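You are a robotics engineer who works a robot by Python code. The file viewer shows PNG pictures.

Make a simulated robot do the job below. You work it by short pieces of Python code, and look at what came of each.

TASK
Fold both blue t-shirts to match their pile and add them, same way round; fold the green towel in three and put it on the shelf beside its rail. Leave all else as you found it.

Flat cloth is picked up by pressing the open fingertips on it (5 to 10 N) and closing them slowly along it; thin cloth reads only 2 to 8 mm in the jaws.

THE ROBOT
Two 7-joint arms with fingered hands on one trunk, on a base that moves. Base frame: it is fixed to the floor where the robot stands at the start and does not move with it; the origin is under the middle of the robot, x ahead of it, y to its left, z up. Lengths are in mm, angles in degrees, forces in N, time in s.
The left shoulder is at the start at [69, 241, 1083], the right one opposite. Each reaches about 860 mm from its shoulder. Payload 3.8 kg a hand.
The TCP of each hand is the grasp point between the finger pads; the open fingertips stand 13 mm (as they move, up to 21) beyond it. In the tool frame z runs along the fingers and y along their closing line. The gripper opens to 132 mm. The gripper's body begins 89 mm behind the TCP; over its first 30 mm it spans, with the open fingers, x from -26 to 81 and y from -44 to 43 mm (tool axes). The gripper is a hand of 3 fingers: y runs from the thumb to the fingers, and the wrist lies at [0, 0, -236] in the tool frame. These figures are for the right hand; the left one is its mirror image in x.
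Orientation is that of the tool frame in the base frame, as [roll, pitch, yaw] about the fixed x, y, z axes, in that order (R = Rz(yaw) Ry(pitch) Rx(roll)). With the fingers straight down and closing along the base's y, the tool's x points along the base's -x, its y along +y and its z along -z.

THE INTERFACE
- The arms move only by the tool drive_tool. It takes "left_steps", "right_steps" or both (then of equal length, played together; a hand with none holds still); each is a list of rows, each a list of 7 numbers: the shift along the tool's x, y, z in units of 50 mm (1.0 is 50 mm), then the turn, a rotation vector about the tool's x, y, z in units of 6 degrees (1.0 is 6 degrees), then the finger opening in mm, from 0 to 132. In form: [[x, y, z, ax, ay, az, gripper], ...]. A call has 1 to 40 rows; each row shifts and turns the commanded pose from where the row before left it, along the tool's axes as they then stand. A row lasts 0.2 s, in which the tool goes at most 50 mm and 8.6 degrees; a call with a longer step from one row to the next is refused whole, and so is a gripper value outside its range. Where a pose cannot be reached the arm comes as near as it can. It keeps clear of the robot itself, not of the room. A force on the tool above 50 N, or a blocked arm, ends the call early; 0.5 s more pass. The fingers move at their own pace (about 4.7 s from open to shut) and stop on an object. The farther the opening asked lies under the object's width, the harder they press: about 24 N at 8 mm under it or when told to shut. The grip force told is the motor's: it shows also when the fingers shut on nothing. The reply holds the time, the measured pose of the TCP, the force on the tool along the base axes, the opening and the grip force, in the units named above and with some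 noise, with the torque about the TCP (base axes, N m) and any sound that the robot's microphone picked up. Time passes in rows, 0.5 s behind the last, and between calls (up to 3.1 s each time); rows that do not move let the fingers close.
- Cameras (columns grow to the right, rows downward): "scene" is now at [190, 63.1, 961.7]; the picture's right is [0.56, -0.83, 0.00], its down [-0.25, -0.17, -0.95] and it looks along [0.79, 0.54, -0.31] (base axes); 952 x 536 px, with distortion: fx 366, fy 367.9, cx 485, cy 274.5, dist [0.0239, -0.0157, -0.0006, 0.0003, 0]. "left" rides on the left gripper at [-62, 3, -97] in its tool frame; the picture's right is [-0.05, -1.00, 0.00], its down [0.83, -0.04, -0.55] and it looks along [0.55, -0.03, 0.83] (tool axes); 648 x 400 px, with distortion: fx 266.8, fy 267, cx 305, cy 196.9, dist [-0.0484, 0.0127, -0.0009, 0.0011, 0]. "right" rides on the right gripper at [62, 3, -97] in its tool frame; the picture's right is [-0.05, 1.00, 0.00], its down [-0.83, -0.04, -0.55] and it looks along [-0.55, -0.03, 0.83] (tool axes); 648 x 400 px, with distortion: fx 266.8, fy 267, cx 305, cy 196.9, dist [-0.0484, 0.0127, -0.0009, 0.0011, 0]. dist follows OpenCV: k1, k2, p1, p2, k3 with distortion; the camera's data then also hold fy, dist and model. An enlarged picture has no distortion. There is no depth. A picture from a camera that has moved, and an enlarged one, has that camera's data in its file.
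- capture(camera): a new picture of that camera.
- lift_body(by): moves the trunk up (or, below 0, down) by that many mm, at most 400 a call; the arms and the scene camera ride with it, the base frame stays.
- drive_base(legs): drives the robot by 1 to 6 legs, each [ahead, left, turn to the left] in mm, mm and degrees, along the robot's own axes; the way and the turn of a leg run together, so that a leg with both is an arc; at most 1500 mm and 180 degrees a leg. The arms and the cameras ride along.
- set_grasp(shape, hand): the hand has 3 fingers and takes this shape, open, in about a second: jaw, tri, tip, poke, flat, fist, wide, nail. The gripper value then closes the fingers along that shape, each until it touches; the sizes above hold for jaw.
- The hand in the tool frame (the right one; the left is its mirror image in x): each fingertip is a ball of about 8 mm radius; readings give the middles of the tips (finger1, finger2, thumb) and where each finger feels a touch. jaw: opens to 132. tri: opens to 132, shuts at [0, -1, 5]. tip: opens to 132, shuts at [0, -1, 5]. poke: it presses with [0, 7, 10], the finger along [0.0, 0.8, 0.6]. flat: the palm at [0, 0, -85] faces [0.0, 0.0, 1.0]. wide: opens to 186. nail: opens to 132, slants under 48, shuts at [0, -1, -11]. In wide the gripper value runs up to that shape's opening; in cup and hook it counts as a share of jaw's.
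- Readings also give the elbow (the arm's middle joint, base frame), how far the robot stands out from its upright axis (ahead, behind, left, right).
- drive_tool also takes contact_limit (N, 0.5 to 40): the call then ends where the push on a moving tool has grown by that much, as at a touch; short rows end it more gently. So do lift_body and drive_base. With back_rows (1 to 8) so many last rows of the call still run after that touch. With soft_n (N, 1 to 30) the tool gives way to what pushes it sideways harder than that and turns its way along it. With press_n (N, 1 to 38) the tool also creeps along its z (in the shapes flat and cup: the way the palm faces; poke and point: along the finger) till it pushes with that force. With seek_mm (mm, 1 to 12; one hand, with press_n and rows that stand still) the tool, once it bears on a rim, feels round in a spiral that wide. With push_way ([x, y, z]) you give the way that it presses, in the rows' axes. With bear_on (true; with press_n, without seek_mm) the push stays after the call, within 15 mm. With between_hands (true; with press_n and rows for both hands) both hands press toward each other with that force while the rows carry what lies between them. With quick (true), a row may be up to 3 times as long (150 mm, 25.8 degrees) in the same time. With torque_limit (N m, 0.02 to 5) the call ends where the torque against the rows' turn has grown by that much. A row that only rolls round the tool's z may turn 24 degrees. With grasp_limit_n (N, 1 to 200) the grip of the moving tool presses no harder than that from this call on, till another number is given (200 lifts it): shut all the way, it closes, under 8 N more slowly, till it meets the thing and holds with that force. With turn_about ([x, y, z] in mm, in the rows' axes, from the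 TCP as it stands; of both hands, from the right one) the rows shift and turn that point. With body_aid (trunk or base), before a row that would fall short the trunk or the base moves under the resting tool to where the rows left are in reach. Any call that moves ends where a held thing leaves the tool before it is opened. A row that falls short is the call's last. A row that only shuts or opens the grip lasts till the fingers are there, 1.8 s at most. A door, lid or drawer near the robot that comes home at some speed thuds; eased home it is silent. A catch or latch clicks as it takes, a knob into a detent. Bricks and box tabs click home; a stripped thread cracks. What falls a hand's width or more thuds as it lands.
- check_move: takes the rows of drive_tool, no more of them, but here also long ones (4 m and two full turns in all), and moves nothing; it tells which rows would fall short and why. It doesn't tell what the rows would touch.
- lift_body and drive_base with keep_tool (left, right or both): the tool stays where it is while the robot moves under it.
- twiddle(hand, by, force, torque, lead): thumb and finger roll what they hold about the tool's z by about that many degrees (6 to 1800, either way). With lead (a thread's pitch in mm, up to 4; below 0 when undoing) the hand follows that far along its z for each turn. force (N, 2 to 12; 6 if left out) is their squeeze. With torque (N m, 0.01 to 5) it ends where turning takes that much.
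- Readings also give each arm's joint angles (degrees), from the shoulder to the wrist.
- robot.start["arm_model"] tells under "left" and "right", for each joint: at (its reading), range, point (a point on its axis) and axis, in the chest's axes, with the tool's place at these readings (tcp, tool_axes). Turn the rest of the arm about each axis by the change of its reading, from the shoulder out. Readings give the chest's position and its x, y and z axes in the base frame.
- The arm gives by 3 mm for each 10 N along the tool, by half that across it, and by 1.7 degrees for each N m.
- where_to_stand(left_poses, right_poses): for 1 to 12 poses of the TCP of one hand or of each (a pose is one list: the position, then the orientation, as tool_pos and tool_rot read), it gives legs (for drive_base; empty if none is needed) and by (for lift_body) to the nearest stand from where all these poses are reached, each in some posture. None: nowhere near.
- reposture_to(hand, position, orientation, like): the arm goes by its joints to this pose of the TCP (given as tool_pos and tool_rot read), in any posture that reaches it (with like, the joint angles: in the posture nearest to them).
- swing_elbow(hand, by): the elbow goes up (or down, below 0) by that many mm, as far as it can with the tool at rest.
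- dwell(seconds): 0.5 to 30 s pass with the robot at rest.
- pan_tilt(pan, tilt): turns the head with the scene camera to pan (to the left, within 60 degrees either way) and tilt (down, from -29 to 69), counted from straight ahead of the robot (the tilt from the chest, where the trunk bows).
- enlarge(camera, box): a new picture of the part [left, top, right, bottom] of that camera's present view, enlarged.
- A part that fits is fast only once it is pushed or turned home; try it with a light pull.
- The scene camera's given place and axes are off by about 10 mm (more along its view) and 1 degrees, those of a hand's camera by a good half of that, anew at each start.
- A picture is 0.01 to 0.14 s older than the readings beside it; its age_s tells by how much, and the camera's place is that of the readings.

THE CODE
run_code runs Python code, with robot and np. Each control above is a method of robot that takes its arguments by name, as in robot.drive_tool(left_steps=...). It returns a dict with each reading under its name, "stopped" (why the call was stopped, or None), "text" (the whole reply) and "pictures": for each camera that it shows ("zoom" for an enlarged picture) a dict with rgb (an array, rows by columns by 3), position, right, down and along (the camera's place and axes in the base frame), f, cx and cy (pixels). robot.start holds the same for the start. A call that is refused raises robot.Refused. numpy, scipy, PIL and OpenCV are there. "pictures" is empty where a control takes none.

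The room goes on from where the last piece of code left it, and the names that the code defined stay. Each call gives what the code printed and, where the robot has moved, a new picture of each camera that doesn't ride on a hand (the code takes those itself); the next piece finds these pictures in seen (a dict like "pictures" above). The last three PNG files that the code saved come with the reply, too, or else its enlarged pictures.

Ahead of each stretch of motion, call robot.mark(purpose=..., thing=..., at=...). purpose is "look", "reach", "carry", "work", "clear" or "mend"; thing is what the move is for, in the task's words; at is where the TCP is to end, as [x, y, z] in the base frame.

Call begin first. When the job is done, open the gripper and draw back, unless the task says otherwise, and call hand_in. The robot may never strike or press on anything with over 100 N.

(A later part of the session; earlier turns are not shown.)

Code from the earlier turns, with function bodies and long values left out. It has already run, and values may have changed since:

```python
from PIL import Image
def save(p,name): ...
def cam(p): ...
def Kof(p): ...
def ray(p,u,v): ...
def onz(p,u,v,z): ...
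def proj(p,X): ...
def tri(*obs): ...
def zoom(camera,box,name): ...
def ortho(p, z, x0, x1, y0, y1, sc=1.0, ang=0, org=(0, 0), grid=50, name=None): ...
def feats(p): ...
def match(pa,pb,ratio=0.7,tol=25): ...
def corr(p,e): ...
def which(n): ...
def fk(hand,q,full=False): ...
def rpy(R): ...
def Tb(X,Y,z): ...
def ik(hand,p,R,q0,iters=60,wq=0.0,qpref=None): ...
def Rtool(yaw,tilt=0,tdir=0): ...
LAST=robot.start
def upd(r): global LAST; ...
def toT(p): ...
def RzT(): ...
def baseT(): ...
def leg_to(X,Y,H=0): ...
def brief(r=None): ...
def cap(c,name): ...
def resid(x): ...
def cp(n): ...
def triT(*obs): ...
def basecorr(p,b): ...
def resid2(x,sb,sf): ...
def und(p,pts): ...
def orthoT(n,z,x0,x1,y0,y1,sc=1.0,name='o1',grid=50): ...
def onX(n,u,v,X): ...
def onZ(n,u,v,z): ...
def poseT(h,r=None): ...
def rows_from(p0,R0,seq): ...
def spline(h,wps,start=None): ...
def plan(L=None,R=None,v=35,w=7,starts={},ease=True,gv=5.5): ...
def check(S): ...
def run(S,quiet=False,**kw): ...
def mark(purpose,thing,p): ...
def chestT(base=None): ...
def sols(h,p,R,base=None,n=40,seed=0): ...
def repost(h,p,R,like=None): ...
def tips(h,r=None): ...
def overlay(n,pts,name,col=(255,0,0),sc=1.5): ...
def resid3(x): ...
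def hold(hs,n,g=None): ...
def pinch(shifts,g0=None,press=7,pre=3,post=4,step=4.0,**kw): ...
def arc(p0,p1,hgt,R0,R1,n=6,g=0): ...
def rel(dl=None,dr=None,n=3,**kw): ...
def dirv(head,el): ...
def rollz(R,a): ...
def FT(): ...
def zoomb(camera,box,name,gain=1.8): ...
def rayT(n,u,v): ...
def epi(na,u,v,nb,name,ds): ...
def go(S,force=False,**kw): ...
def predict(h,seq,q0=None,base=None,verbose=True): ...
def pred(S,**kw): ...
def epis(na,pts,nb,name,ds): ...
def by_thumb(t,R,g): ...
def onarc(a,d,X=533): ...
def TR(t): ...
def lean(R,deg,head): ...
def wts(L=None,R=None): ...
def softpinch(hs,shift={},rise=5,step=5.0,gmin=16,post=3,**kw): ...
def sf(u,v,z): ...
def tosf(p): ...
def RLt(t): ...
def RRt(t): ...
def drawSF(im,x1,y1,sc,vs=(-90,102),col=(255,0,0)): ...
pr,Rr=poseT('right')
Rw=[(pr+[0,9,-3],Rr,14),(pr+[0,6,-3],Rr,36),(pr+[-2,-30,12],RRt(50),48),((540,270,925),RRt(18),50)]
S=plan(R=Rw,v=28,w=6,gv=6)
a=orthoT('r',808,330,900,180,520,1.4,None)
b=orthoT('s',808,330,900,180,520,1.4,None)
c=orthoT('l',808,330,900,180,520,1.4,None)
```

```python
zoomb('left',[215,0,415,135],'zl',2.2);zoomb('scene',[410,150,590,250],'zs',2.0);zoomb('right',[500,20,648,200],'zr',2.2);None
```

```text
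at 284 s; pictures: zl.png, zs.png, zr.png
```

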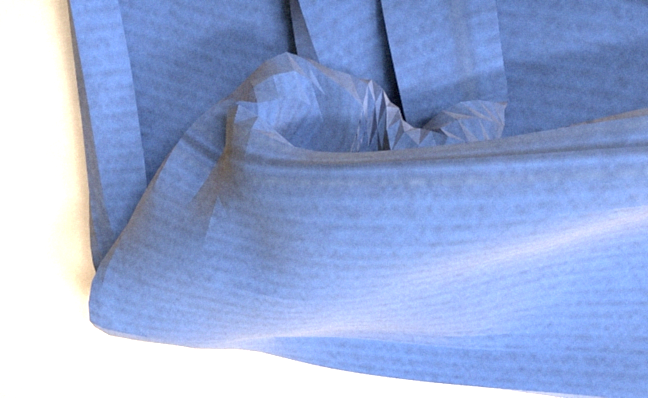

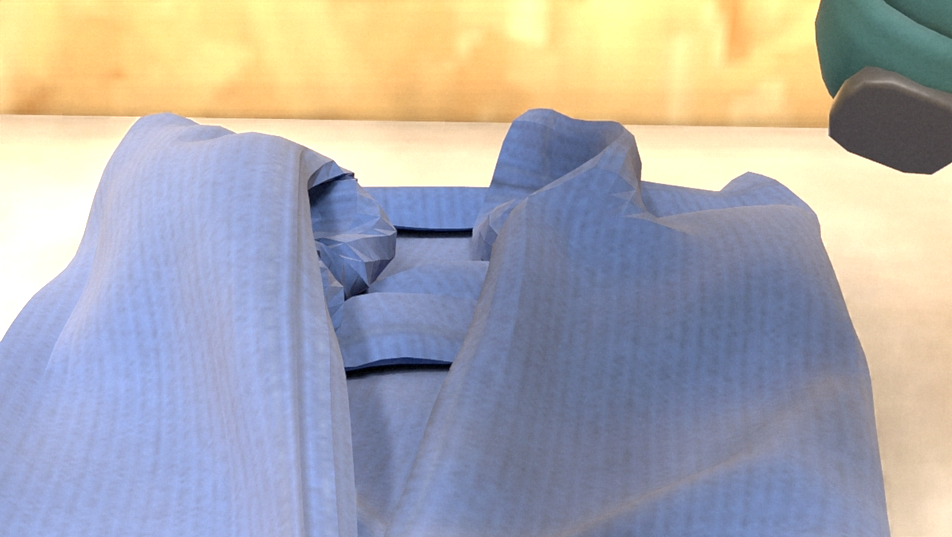

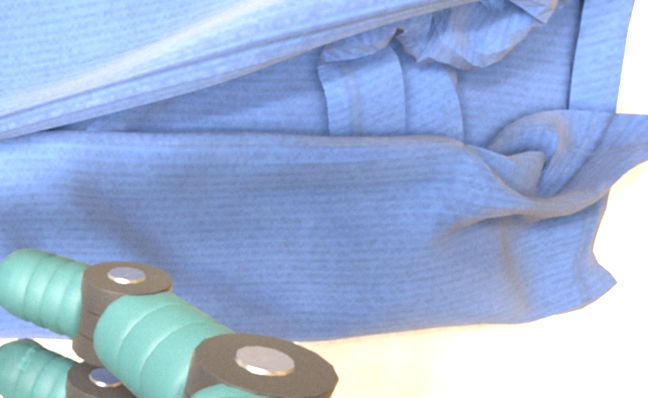

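```python
print(triT(('zl',92,318),('zs',160,114)));print(triT(('zr',615,285),('zs',750,173)));print(triT(('zr',525,215),('zs',636,190)))
print(triT(('zl',235,150),('zs',255,135)))
def HL(f,s): return lean(Rtool(-6,s,-96),f,-6)   # left: leaned inward by s, forward by f
def HR(f,s): return lean(Rtool(-6,s,84),f,-6)
pL=np.array([812,366,823]);pR=np.array([811,236,821])
S=plan(L=[((790,372,880),HL(8,16),52),(pL,HL(5,18),50)],R=[((740,240,905),HR(8,18),52),((800,236,865),HR(6,18),52),(pR,HR(5,18),50)][1:],v=32)
P=pred(S);print(check(S))
```

```text
(array([821., 374., 833.]), [2.4, 2.4])
(array([827., 228., 820.]), [1.2, 1.2])
(array([777., 262., 830.]), [1.3, 1.3])
(array([769., 339., 842.]), [10.1, 10.1])
left max err 0.3 lowest elbow [ 556.  614. 1058.] end elbow [ 556.  614. 1058.] end q [ 102.   38.  -68.   58.  -85.   74. -148.]
right max err 0.1 lowest elbow [ 551.  -21. 1065.] end elbow [ 551.  -21. 1065.] end q [102.  45. -71.  67.  94. -70.  48.]
every row is in reach
left fingertips at the last pose, as now bent (base frame): [[758.0, 510.0, 825.0], [756.0, 532.0, 817.0], [690.0, 515.0, 817.0]]
right fingertips at the last pose, as now bent (base frame): [[780.0, 408.0, 822.0], [782.0, 385.0, 815.0], [715.0, 390.0, 814.0]]
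at 284 s; pictures: scene
```

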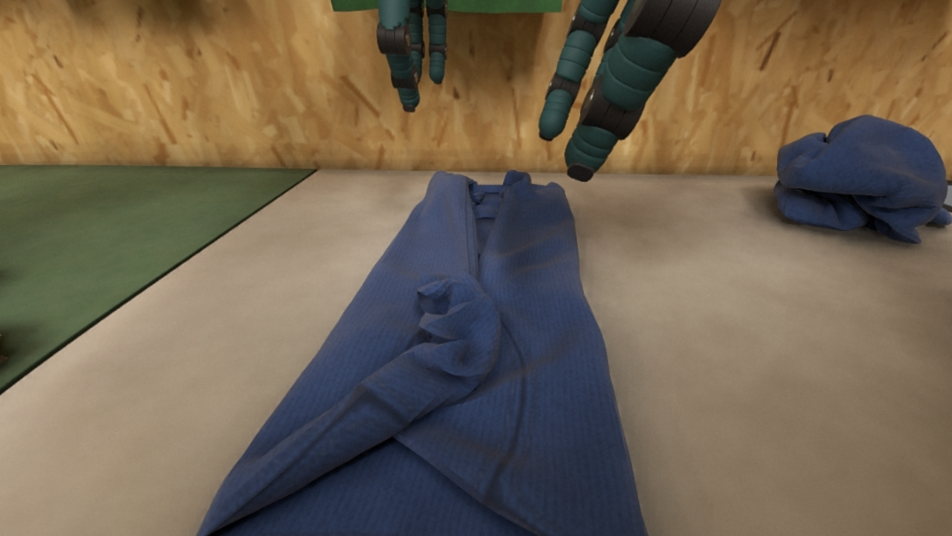

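```python
pL=np.array([808,363,827]);pR=np.array([812,238,825])
S=plan(L=[((795,372,885),HL(12,20),50),(pL,HL(10,22),50)],R=[((775,232,890),HR(12,22),50),(pR,HR(10,22),50)],v=32)
P=pred(S)
mark('reach','hem corners of the first blue t-shirt',pR)
r=go(S);print(tips('left'),tips('right'));cap('right','r');cap('left','l');None
```

```text
left max err 0.2 lowest elbow [ 547.  644. 1051.] end elbow [ 547.  644. 1051.] end q [  99.   43.  -66.   68.  -86.   68. -146.]
right max err 0.2 lowest elbow [ 542.  -45. 1061.] end elbow [ 542.  -45. 1061.] end q [ 99.  49. -70.  74.  91. -63.  50.]
t 286.9 stopped None baseT [160.76 313.61   0.1 ] chest [130.7, 344.8, 1090.4]
  left T [807.7 363.  827.1] z [ 0.12 -0.39 -0.91] y [ 0.98 -0.1   0.17] F [ 0.65 -0.33  0.3 ] gap 49.1 grip 0.1 q [99.0, 43.1, -65.7, 67.5, -86.5, 68.4, -145.4] elb [ 548.  643. 1050.]
  right T [812.  238.  825.5] z [ 0.2   0.35 -0.91] y [ 0.98 -0.1   0.18] F [0.12 0.59 1.  ] gap 48.9 grip 0.1 q [99.3, 48.8, -69.9, 74.5, 91.0, -63.3, 49.7] elb [ 542.  -44. 1061.]
[[839.13 345.99 832.62]
 [841.56 368.19 822.64]
 [775.26 365.51 817.33]] [[846.16 247.64 830.27]
 [843.32 225.41 822.5 ]
 [779.34 242.93 815.53]]
at 287 s; pictures: scene, r.png, l.png
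```

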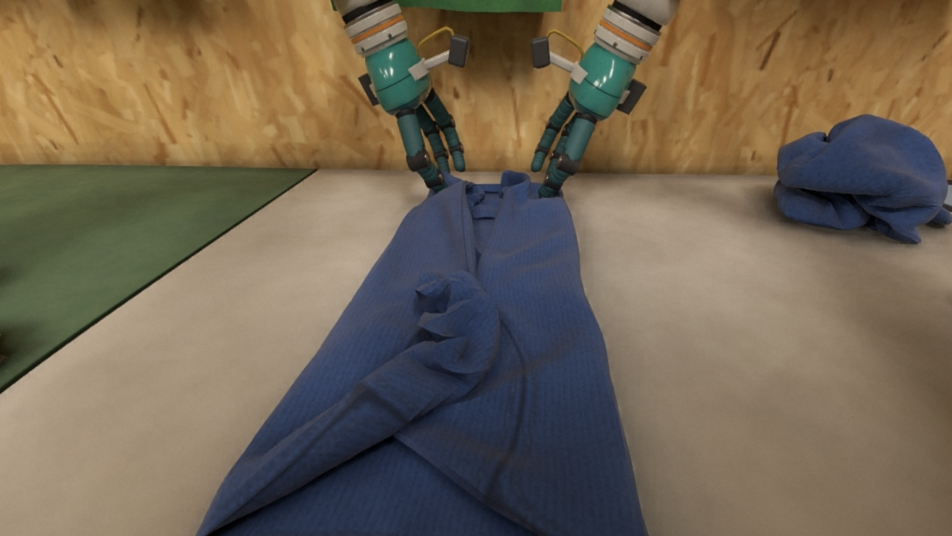

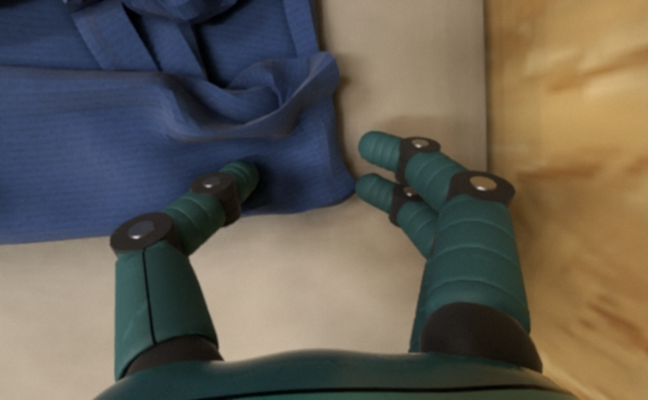

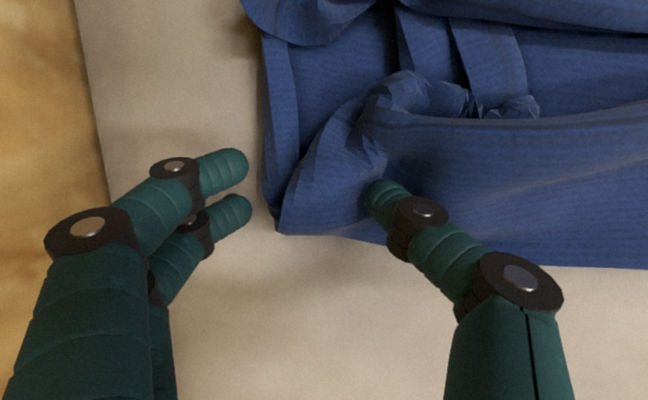

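```python
mark('work','fold the first blue t-shirt in half',(802,239,824))
r=softpinch(['left','right'],shift={'left':(-12,2,-10),'right':(-12,2,-8)},rise=8);cap('right','r');cap('left','l');None
```

```text
t 289.8 stopped None baseT [160.76 313.61   0.1 ] chest [130.8, 344.8, 1090.3]
  left T [800.3 364.6 828.6] z [ 0.12 -0.39 -0.91] y [ 0.98 -0.1   0.17] F [-0.24 -0.16 -0.5 ] gap 7.5 grip 23.9 q [98.6, 44.5, -65.7, 70.5, -86.9, 68.3, -143.7] elb [ 546.  651. 1051.]
  right T [805.2 239.1 828. ] z [ 0.2   0.35 -0.91] y [ 0.98 -0.1   0.18] F [-0.08  0.63  0.1 ] gap 0.0 grip 24.1 q [99.1, 49.7, -69.8, 77.0, 90.3, -63.4, 51.5] elb [ 540.  -49. 1063.]
at 290 s; pictures: scene, r.png, l.png
```

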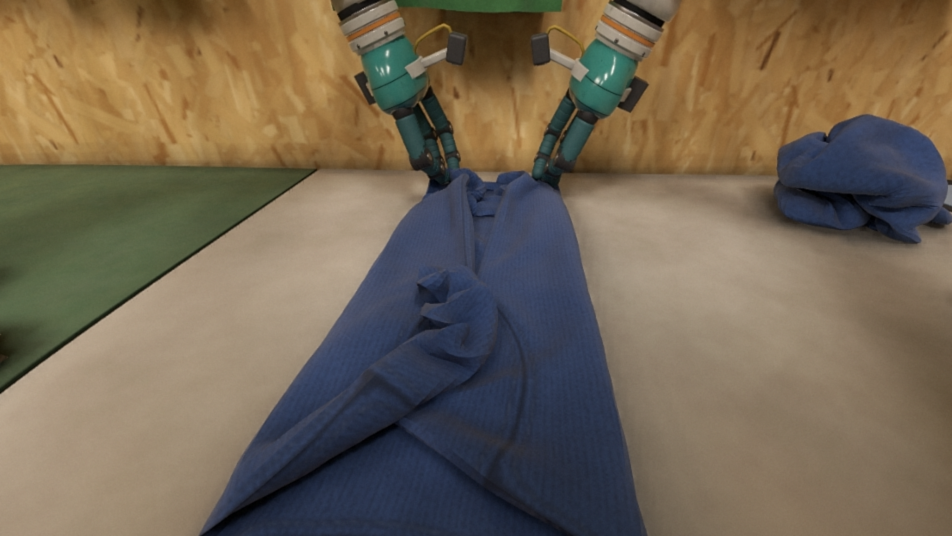

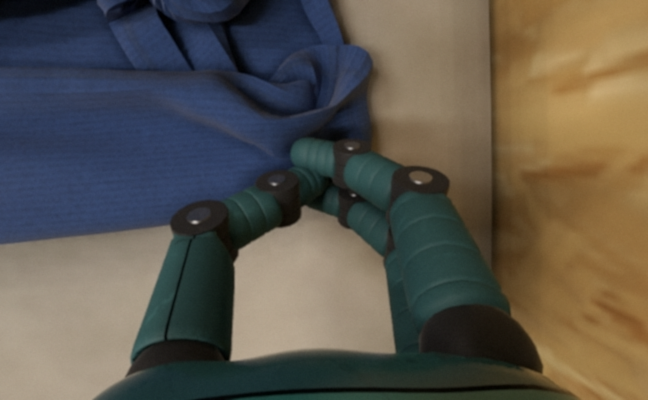

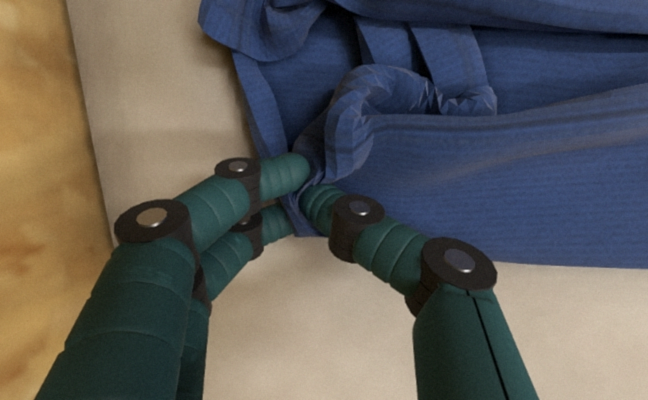

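```python
zoomb('right',[230,90,410,250],'zr',2.4);zoomb('scene',[490,140,600,230],'zs',2.2);print([ (k,LAST[k]) for k in LAST if 'right' in k and ('touch' in k or 'feel' in k or 'finger' in k)])
```

```text
[('right_finger_gap', 0.0), ('right_fingertips', [[12.8, 0.0, 1.1], [-11.6, 3.3, 3.0], [0.0, 1.2, -1.3]])]
at 290 s; pictures: zr.png, zs.png
```

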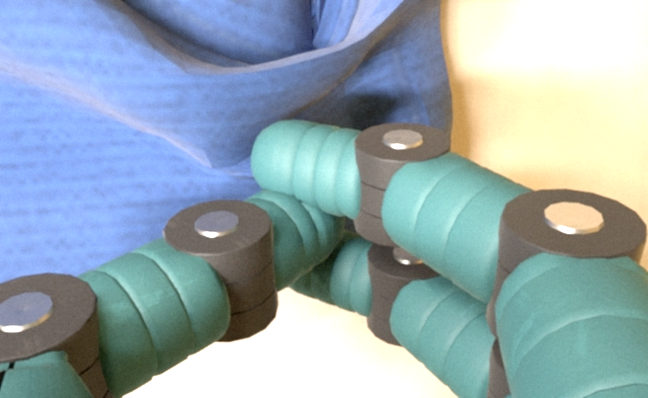

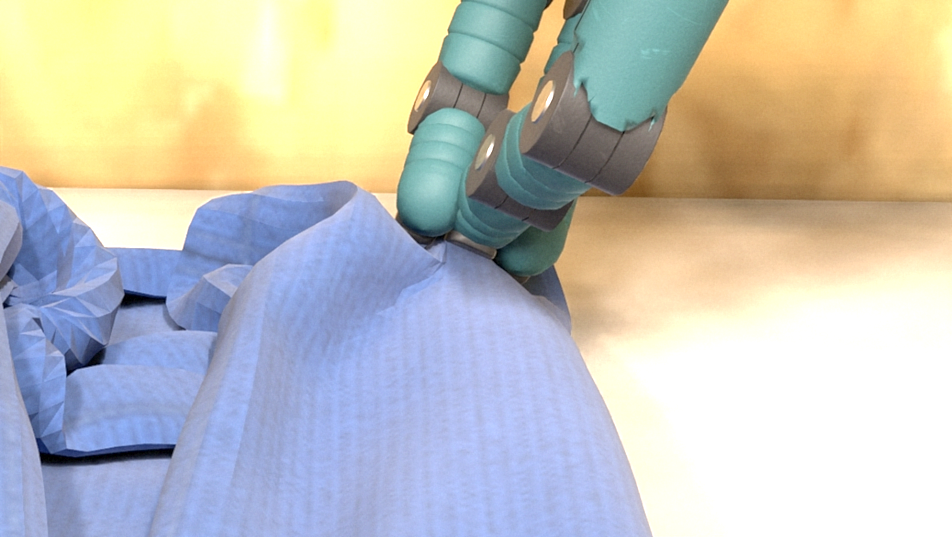

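```python
pl,Rl=poseT('left');pr,Rr=poseT('right');ul,vl=tosf(pl)[:2];ur,vr=tosf(pr)[:2];print(ul,vl,ur,vr)
S=plan(L=[(sf(ul-10,vl,866),HL(12,22),0)],R=[(sf(ur-10,vr,866),HR(12,22),0)],v=18)
r=go(S);zoomb('scene',[400,110,620,250],'zs',2.2);None
```

```text
220.4 68.0 238.4 -56.3
t 291.0 stopped None baseT [160.76 313.61   0.1 ] chest [130.8, 344.9, 1090.3]
  left T [790.5 365.5 866.7] z [ 0.15 -0.39 -0.91] y [ 0.97 -0.11  0.21] F [ 0.35 -0.79 -0.2 ] gap 7.5 grip 24.3 q [100.4, 48.3, -64.5, 77.3, -87.2, 69.4, -140.0] elb [ 542.  667. 1069.]
  right T [794.6 240.9 866.4] z [ 0.22  0.35 -0.91] y [ 0.97 -0.1   0.2 ] F [-0.18  0.65  0.  ] gap 0.0 grip 23.8 q [101.4, 52.7, -68.2, 82.6, 89.9, -65.8, 55.3] elb [ 537.  -60. 1081.]
at 291 s; pictures: scene, zs.png
```

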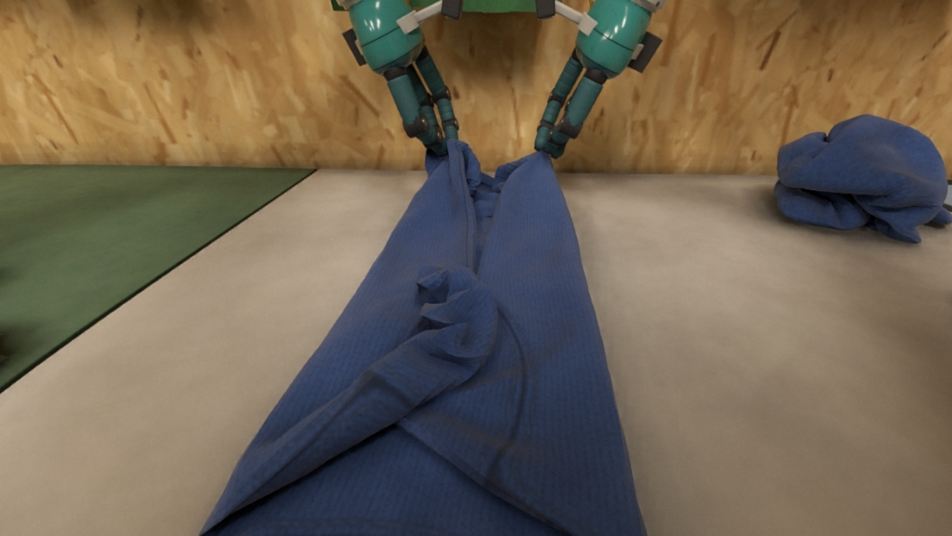

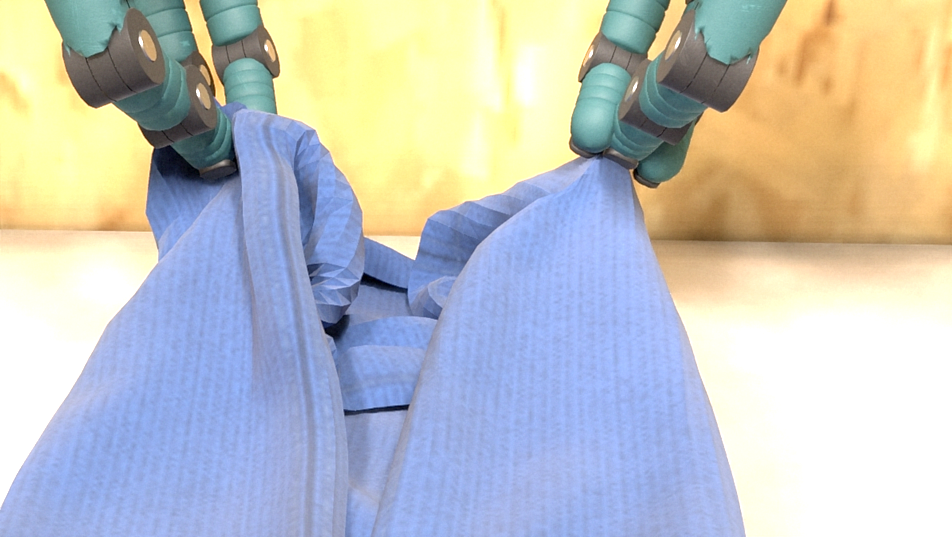

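```python
Lw=[(sf(185,69,912),HL(17,22),0),(sf(118,69,940),HL(24,22),0)]
Rw=[(sf(197,-57,912),HR(17,22),0),(sf(124,-57,940),HR(24,22),0)]
S=plan(L=Lw,R=Rw,v=24);P=pred(S)
b=baseT();nb=(b[0]-175,b[1]+18,0)
d=np.array([-175,18,0])
Lw2=[(sf(-100,68,900),HL(40,22),0),(sf(-122,68,852),HL(52,22),0)]
Rw2=[(sf(-98,-58,900),HR(40,22),0),(sf(-120,-58,852),HR(52,22),0)]
S2=plan(L=Lw2,R=Rw2,v=24,starts={'left':(Lw[-1][0]+d,Lw[-1][1],0),'right':(Rw[-1][0]+d,Rw[-1][1],0)})
for h in S2: predict(h,S2[h],q0=P[h][-1][0],base=nb)
mark('work','fold the first blue t-shirt in half',Rw2[-1][0])
r=go(S)
```

```text
left max err 0.2 lowest elbow [ 540.  672. 1074.] end elbow [ 498.  745. 1108.] end q [ 101.   65.  -61.  114.  -97.   66. -117.]
right max err 0.2 lowest elbow [ 535.  -65. 1086.] end elbow [ 504. -114. 1126.] end q [106.  66. -67. 119.  75. -68.  83.]
left max err 0.3 lowest elbow [ 268.  804. 1002.] end elbow [ 268.  804. 1002.] end q [  72.   67.  -64.  141. -163.   63.  -94.]
right max err 0.3 lowest elbow [295. -91. 952.] end elbow [295. -91. 952.] end q [ 71.  53. -64. 143.  10. -87.  93.]
t 292.6 stopped stopped in row 4 (right hand): the held thing left the tool; the commanded pose is now the measured one baseT [160.86 313.59   0.1 ] chest [130.9, 345.0, 1091.4]
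  left T [755.4 371.  917.2] z [ 0.25 -0.41 -0.88] y [ 0.94 -0.09  0.32] F [ 0.55 -0.31 -0.7 ] gap 7.3 grip 24.5 q [101.1, 57.2, -62.5, 95.3, -91.6, 67.5, -129.1] elb [ 522.  709. 1093.]
  right T [754.7 243.3 917.5] z [ 0.33  0.34 -0.88] y [ 0.94 -0.11  0.32] F [0.06 0.8  0.2 ] gap 0.0 grip 12.8 q [104.4, 60.5, -68.1, 100.8, 83.5, -65.2, 68.8] elb [ 519.  -92. 1112.]
at 293 s; pictures: scene
```

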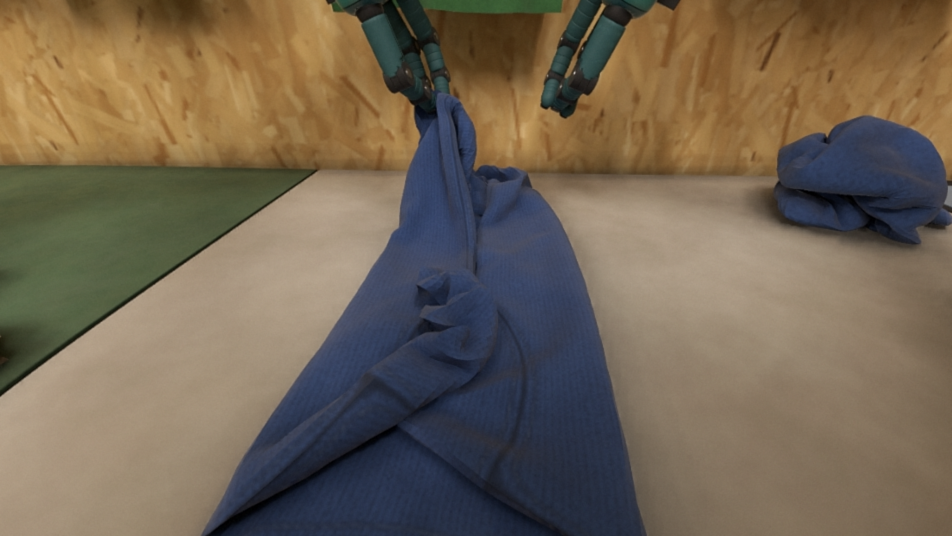

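```python
S=plan(L=[(sf(205,69,885),HL(14,22),0),(sf(222,66,838),HL(10,22),0)],R=[((790,240,900),HR(12,20),30),((806,240,875),HR(4,16),58)],v=24);pred(S)
mark('mend','right hem corner of the first blue t-shirt',(806,240,875))
r=go(S);cap('right','r');cap('left','l');cap('scene','s');zoomb('scene',[400,110,620,250],'zs',2.2);None
```

```text
left max err 0.2 lowest elbow [ 546.  650. 1055.] end elbow [ 546.  650. 1055.] end q [  99.   44.  -65.   70.  -87.   69. -144.]
right max err 0.3 lowest elbow [ 554.  -15. 1095.] end elbow [ 554.  -15. 1095.] end q [107.  45. -70.  68.  96. -76.  50.]
t 295.6 stopped None baseT [160.76 313.61   0.1 ] chest [130.4, 344.7, 1091.5]
  left T [801.  362.1 837.8] z [ 0.12 -0.39 -0.91] y [ 0.98 -0.1   0.17] F [-0.04 -0.2   0.2 ] gap 7.3 grip 24.1 q [98.8, 44.3, -64.9, 70.3, -86.9, 69.1, -143.7] elb [ 546.  650. 1054.]
  right T [805.6 240.2 875.1] z [ 0.1   0.27 -0.96] y [ 0.99 -0.1   0.07] F [-0.12  0.43  0.2 ] gap 56.2 grip 0.1 q [106.1, 45.4, -69.2, 67.8, 95.1, -76.6, 50.4] elb [ 554.  -17. 1093.]
at 296 s; pictures: scene, l.png, s.png, zs.png
```

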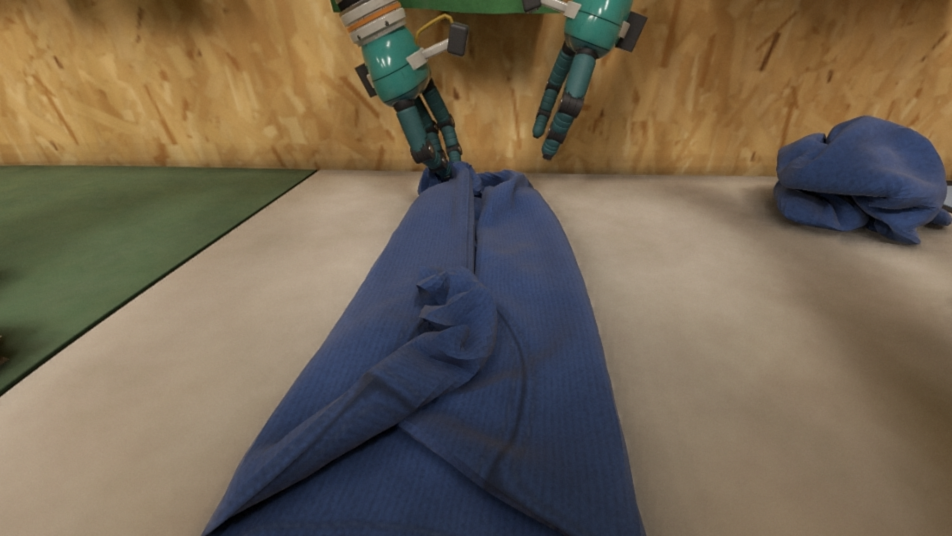

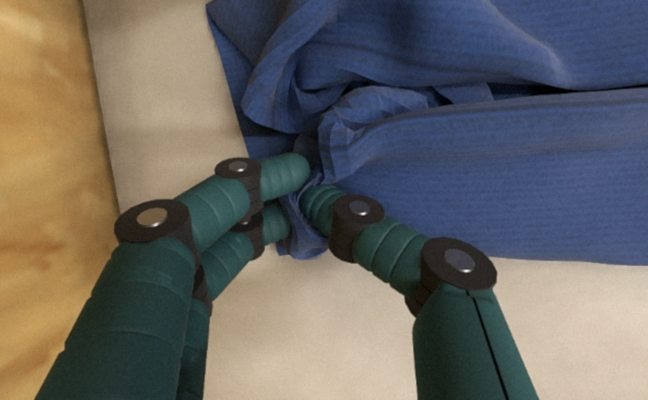

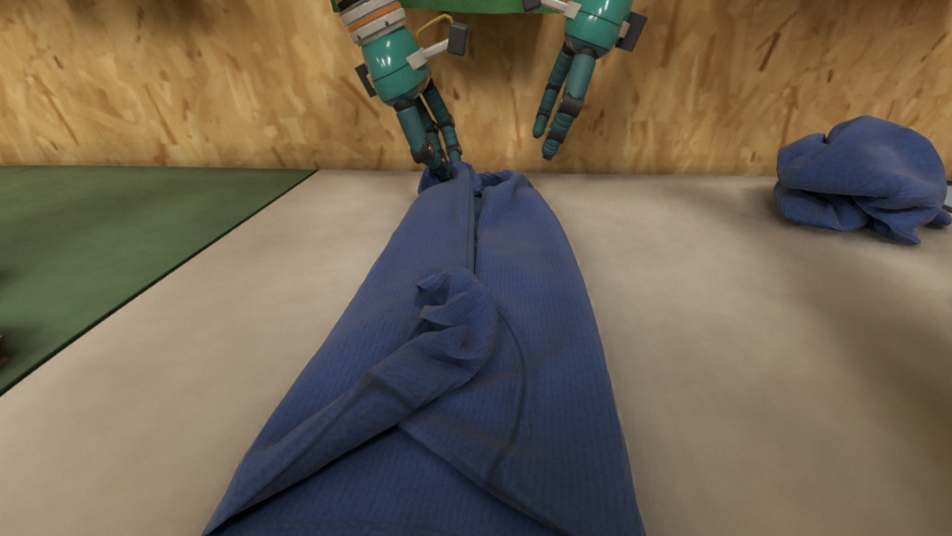

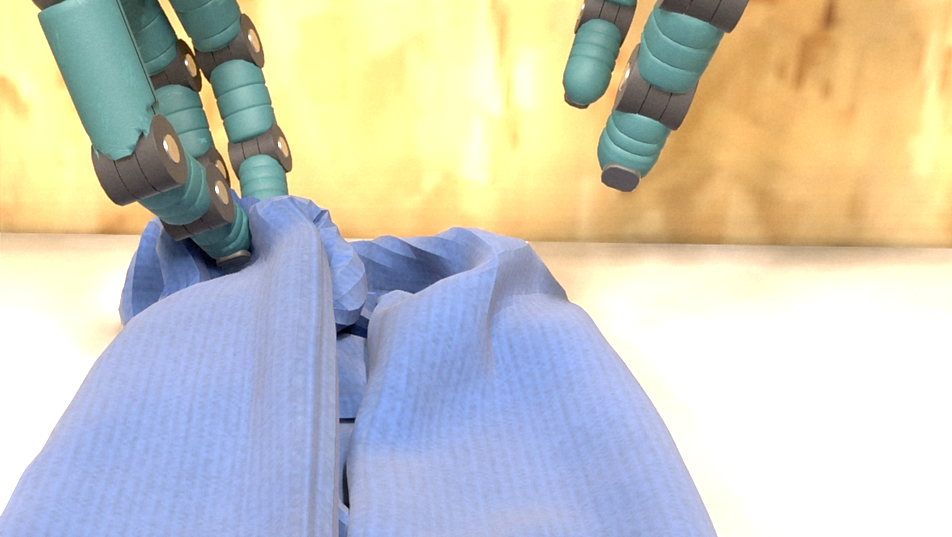

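```python
a=orthoT('r',812,640,900,180,440,2.2,None,grid=20);c=orthoT('l',812,640,900,180,440,2.2,None,grid=20)
Image.fromarray(np.clip(np.concatenate([a,c],1)*1.5,0,255).astype(np.uint8)).save('o1.png');zoomb('right',[170,0,430,200],'zr',2.0);cap('right','r');None
```

```text
at 296 s; pictures: o1.png, zr.png, r.png
```

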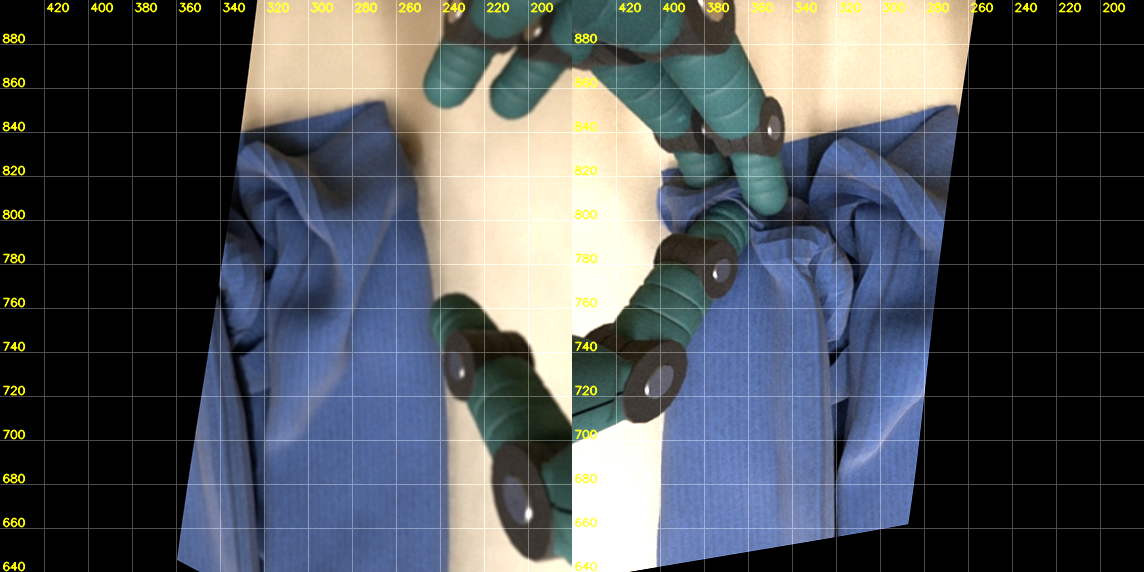

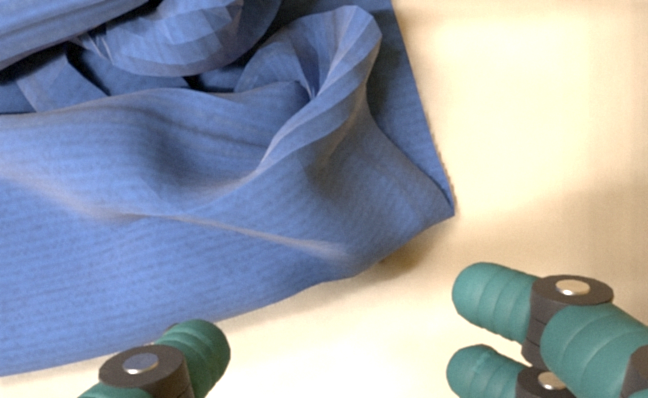

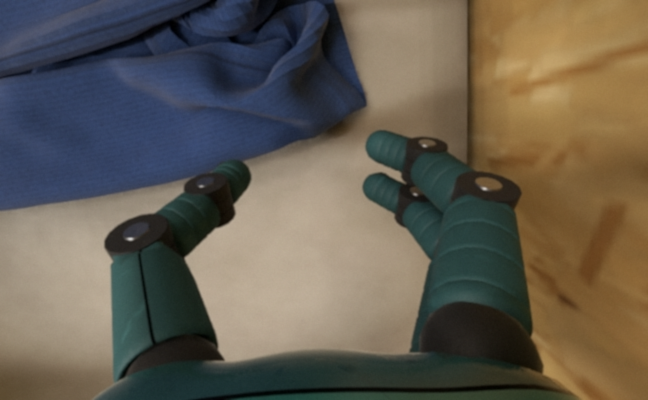

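```python
S=plan(R=[((828,264,850),HR(3,14),58),((830,270,820),HR(2,13),58)],v=22);pred(S)
mark('mend','right hem corner of the first blue t-shirt',(830,270,820))
r=go(S);print(tips('right'));cap('right','r');None
```

```text
right max err 0.3 lowest elbow [ 565.   56. 1069.] end elbow [ 565.   56. 1069.] end q [106.  32. -72.  47.  94. -76.  43.]
t 297.1 stopped None baseT [160.76 313.61   0.1 ] chest [130.5, 344.9, 1091.5]
  left T [801.2 362.4 838.1] z [ 0.12 -0.39 -0.91] y [ 0.98 -0.1   0.17] F [ 0.27 -0.16  0.1 ] gap 7.3 grip 24.1 q [98.9, 44.3, -64.9, 70.3, -87.0, 69.1, -143.6] elb [ 546.  650. 1055.]
  right T [829.3 269.6 819.7] z [ 0.05  0.22 -0.97] y [ 0.99 -0.1   0.03] F [0.06 0.29 0.5 ] gap 56.4 grip 0.0 q [106.0, 31.3, -71.0, 46.7, 93.2, -77.2, 42.8] elb [ 566.   58. 1067.]
[[866.38 279.66 817.53]
 [864.28 255.19 811.86]
 [791.8  274.59 814.43]]
at 297 s; pictures: scene, r.png
```

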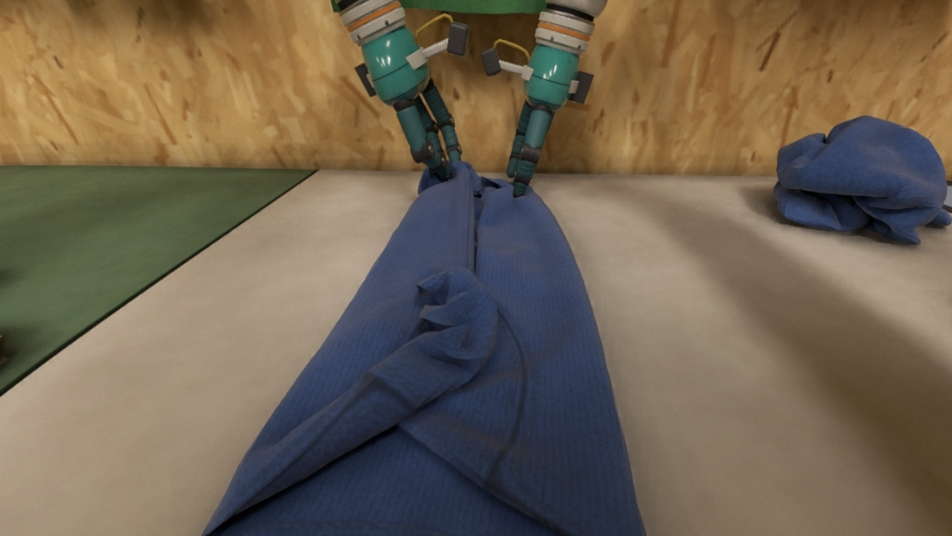

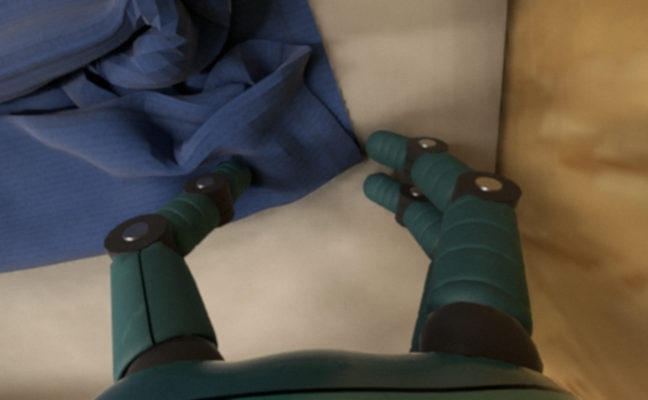

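```python
r=softpinch(['right'],shift={'right':(-16,9,-3.5)},rise=5);cap('right','r');zoomb('scene',[400,110,620,250],'zs',2.2);print(LAST['right_fingertips'])
```

```text
t 299.9 stopped None baseT [160.76 313.61   0.1 ] chest [130.6, 344.8, 1091.4]
  left T [801.2 362.3 838.1] z [ 0.12 -0.39 -0.91] y [ 0.98 -0.1   0.17] F [ 0.61 -0.02 -0.1 ] gap 7.3 grip 23.7 q [98.9, 44.3, -64.9, 70.4, -87.0, 69.1, -143.6] elb [ 546.  650. 1055.]
  right T [818.3 275.9 822.5] z [ 0.05  0.22 -0.97] y [ 0.99 -0.11  0.03] F [0.2  0.47 0.1 ] gap 7.5 grip 24.1 q [106.5, 33.3, -73.1, 52.2, 94.4, -76.1, 46.6] elb [ 565.   48. 1072.]
[[11.6, 7.0, 3.1], [-12.2, 6.4, 2.6], [0.2, -5.0, -0.6]]
at 300 s; pictures: scene, r.png, zs.png
```

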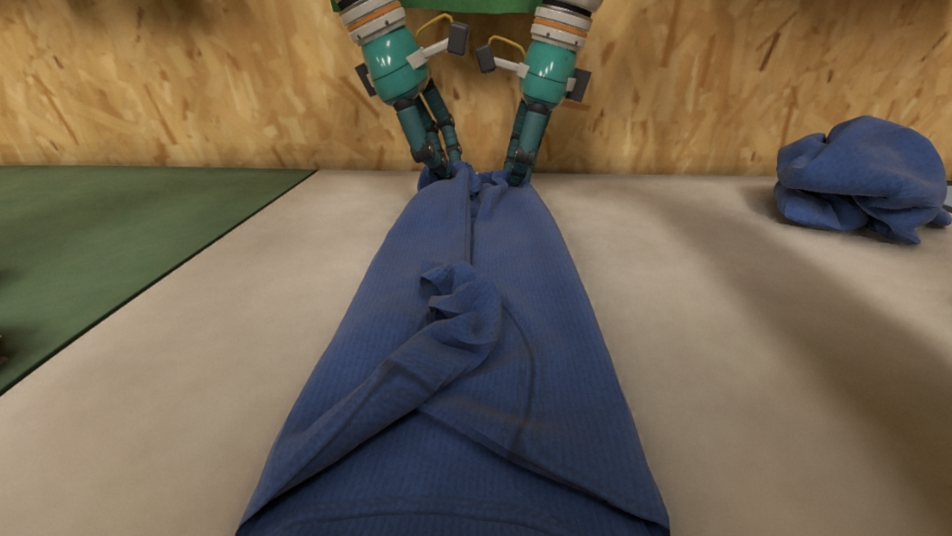

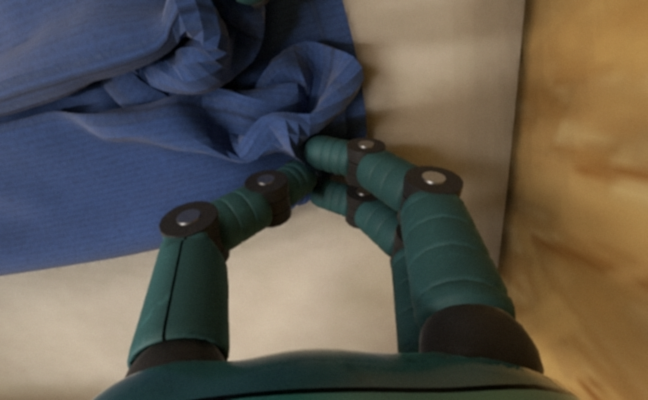

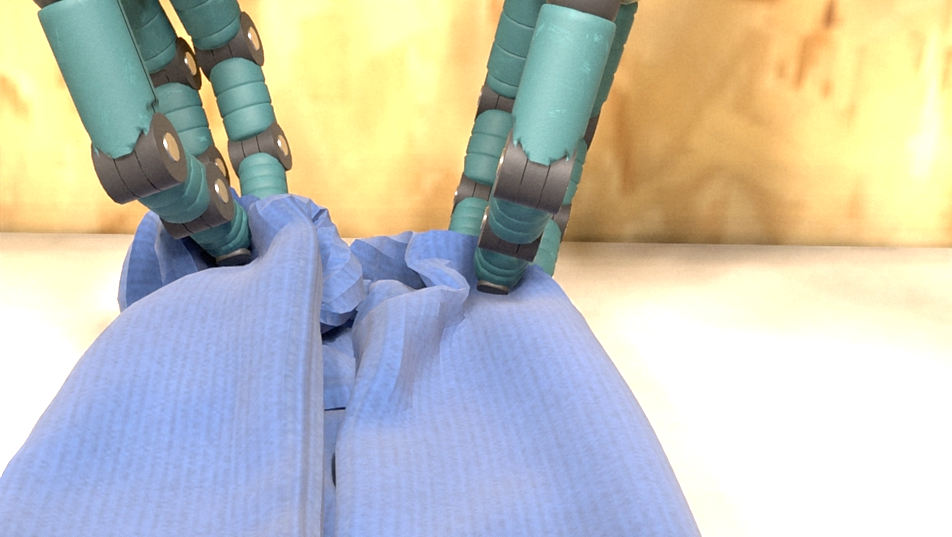

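```python
pl,Rl=poseT('left');pr,Rr=poseT('right');ul,vl=tosf(pl)[:2];ur,vr=tosf(pr)[:2];print(ul,vl,ur,vr)
Lw=[(sf(ul-4,69,858),HL(11,22),0),(sf(190,70,915),HL(17,22),0),(sf(126,70,942),HL(24,22),0)]
Rw=[(sf(ur-6,-52,852),HR(8,19),0),(sf(205,-60,918),HR(17,22),0),(sf(136,-60,948),HR(24,22),0)]
S=plan(L=Lw,R=Rw,v=22);P=pred(S)
mark('work','fold the first blue t-shirt in half',sf(-110,-60,852))
r=go(S)
```

```text
221.6 65.8 247.5 -18.3
left max err 0.2 lowest elbow [ 545.  651. 1055.] end elbow [ 500.  742. 1107.] end q [ 101.   65.  -61.  112.  -97.   66. -119.]
right max err 0.1 lowest elbow [ 563.   29. 1072.] end elbow [ 503. -114. 1134.] end q [107.  66. -68. 117.  77. -67.  81.]
t 302.6 stopped None baseT [160.76 313.61   0.1 ] chest [130.6, 344.8, 1091.4]
  left T [706.4 376.3 942.4] z [ 0.33 -0.41 -0.85] y [ 0.91 -0.1   0.4 ] F [ 0.16 -0.24 -0.3 ] gap 7.3 grip 24.0 q [100.2, 64.4, -60.2, 112.0, -97.0, 66.7, -118.8] elb [ 501.  742. 1105.]
  right T [702.9 246.4 947.6] z [ 0.41  0.33 -0.85] y [ 0.91 -0.1   0.41] F [ 0.14  0.69 -0.4 ] gap 6.8 grip 23.4 q [107.1, 66.0, -67.9, 116.7, 77.4, -66.8, 80.9] elb [ 504. -113. 1134.]
at 303 s; pictures: scene
```

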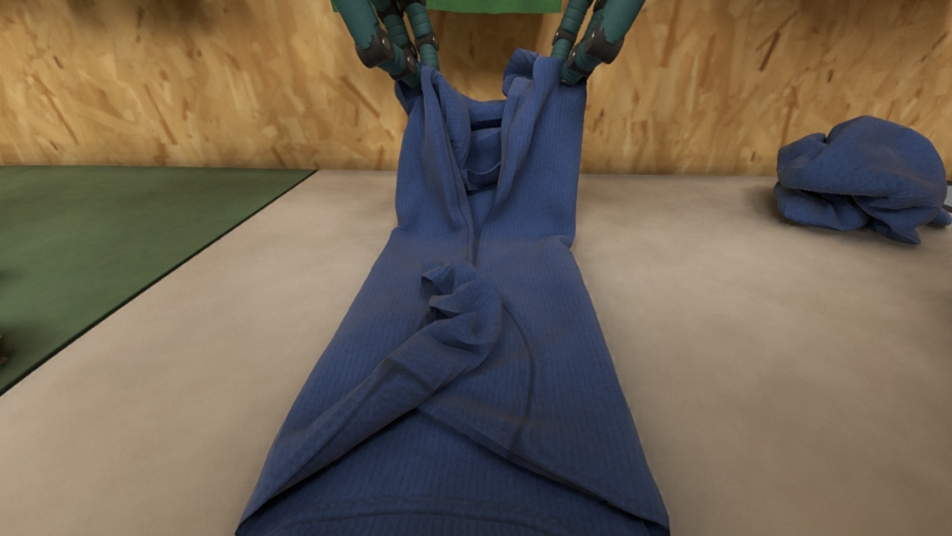

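```python
b=baseT()
r=upd(robot.drive_base(legs=[leg_to(b[0]-170,b[1]+17,0)]));brief(r)
cap('scene','s');b_=orthoT('s',806,330,760,180,520,1.8,None,grid=20);Image.fromarray(np.clip(drawSF(b_,760,520,1.8)*1.4,0,255).astype(np.uint8)).save('o1.png')
```

```text
t 305.0 stopped None baseT [ -8.26 332.39  -0.2 ] chest [-35.3, 328.4, 1091.4]
  left T [540.7 391.2 942.1] z [ 0.33 -0.41 -0.85] y [ 0.91 -0.1   0.4 ] F [ 0.8  -0.57 -0.2 ] gap 7.3 grip 23.9 q [100.2, 64.4, -60.2, 111.9, -96.9, 66.7, -119.0] elb [ 336.  758. 1105.]
  right T [536.8 260.4 947.7] z [ 0.41  0.33 -0.85] y [ 0.91 -0.1   0.41] F [0.35 0.74 0.1 ] gap 6.8 grip 24.1 q [107.0, 66.1, -67.8, 116.8, 77.4, -66.7, 80.7] elb [ 334.  -98. 1133.]
at 305 s; pictures: scene, s.png, o1.png
```

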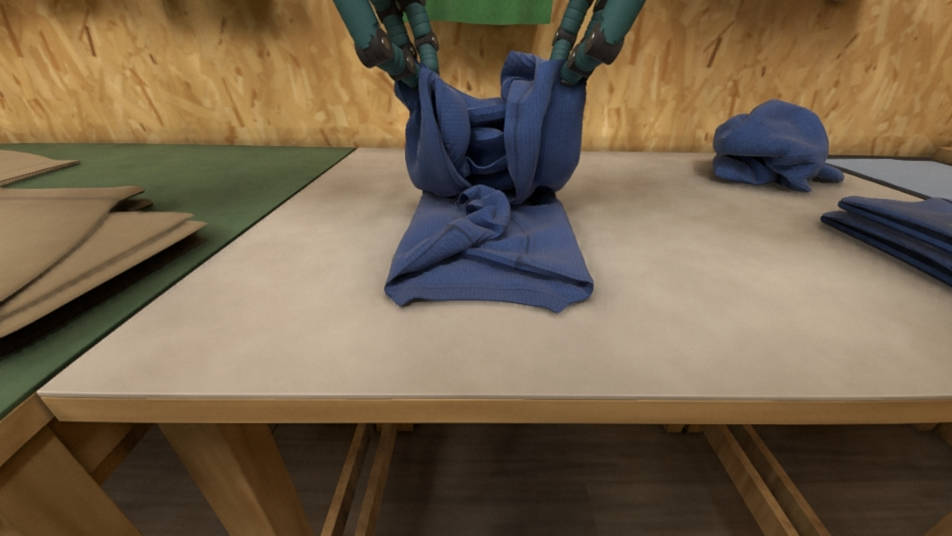

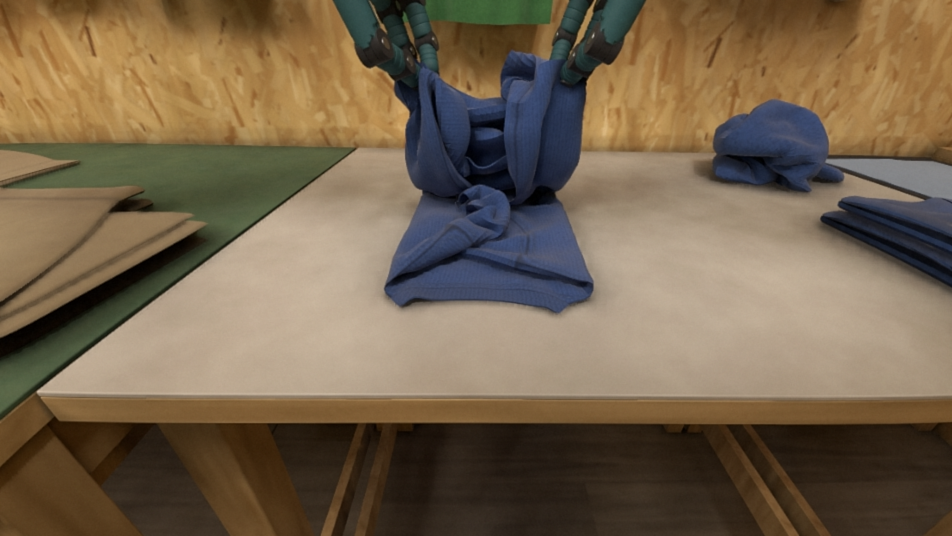

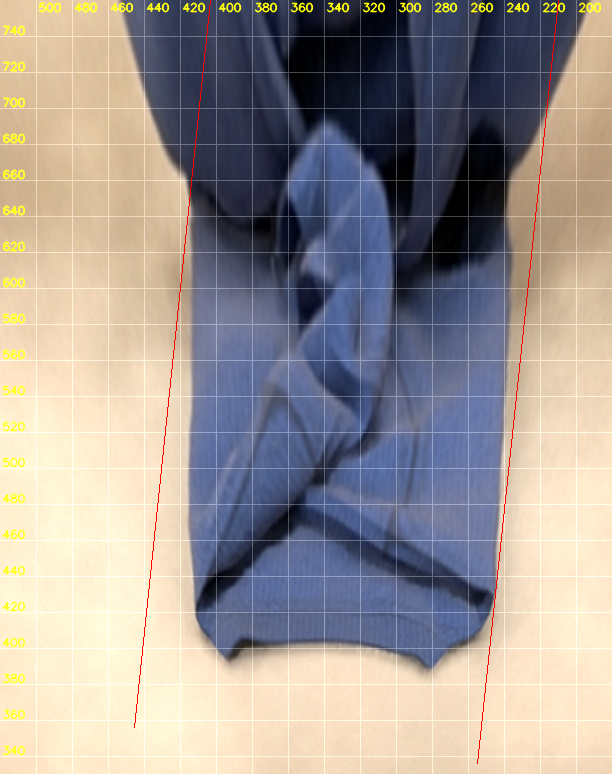

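```python
def HL(f,s,a=-2): return lean(Rtool(a,s,a-90),f,a)
def HR(f,s,a=-2): return lean(Rtool(a,s,a+90),f,a)
Lw=[((492,393,900),HL(40,22),0),((470,394,848),HL(52,22),0)]
Rw=[((482,262,902),HR(40,22),0),((456,263,846),HR(52,22),0)]
S=plan(L=Lw,R=Rw,v=22,w=5);P=pred(S)
mark('work','fold the first blue t-shirt in half',Rw[-1][0])
r=go(S);cap('left','l');cap('right','r');cap('scene','s');None
```

```text
left max err 1.5 lowest elbow [229. 759. 877.] end elbow [229. 759. 877.] end q [  50.   47.  -38.  140. -163.   76. -117.]
right max err 0.3 lowest elbow [ 245. -103.  892.] end elbow [ 245. -103.  892.] end q [ 54.  49. -47. 143.  10. -81.  74.]
t 307.3 stopped None baseT [ -8.46 332.43  -0.2 ] chest [-36.1, 328.3, 1091.6]
  left T [469.9 393.8 848. ] z [ 0.72 -0.4  -0.57] y [ 0.61 -0.02  0.79] F [ 0.18 -0.65  0.6 ] gap 7.3 grip 24.2 q [51.8, 49.5, -41.6, 140.2, -164.5, 75.2, -113.3] elb [236. 764. 889.]
  right T [455.5 262.8 846.8] z [ 0.74  0.35 -0.57] y [ 0.61 -0.02  0.79] F [0.41 1.04 0.  ] gap 6.5 grip 24.5 q [76.7, 60.7, -72.1, 143.7, 9.7, -77.2, 97.2] elb [ 302. -117.  995.]
at 308 s; pictures: scene, l.png, r.png, s.png
```

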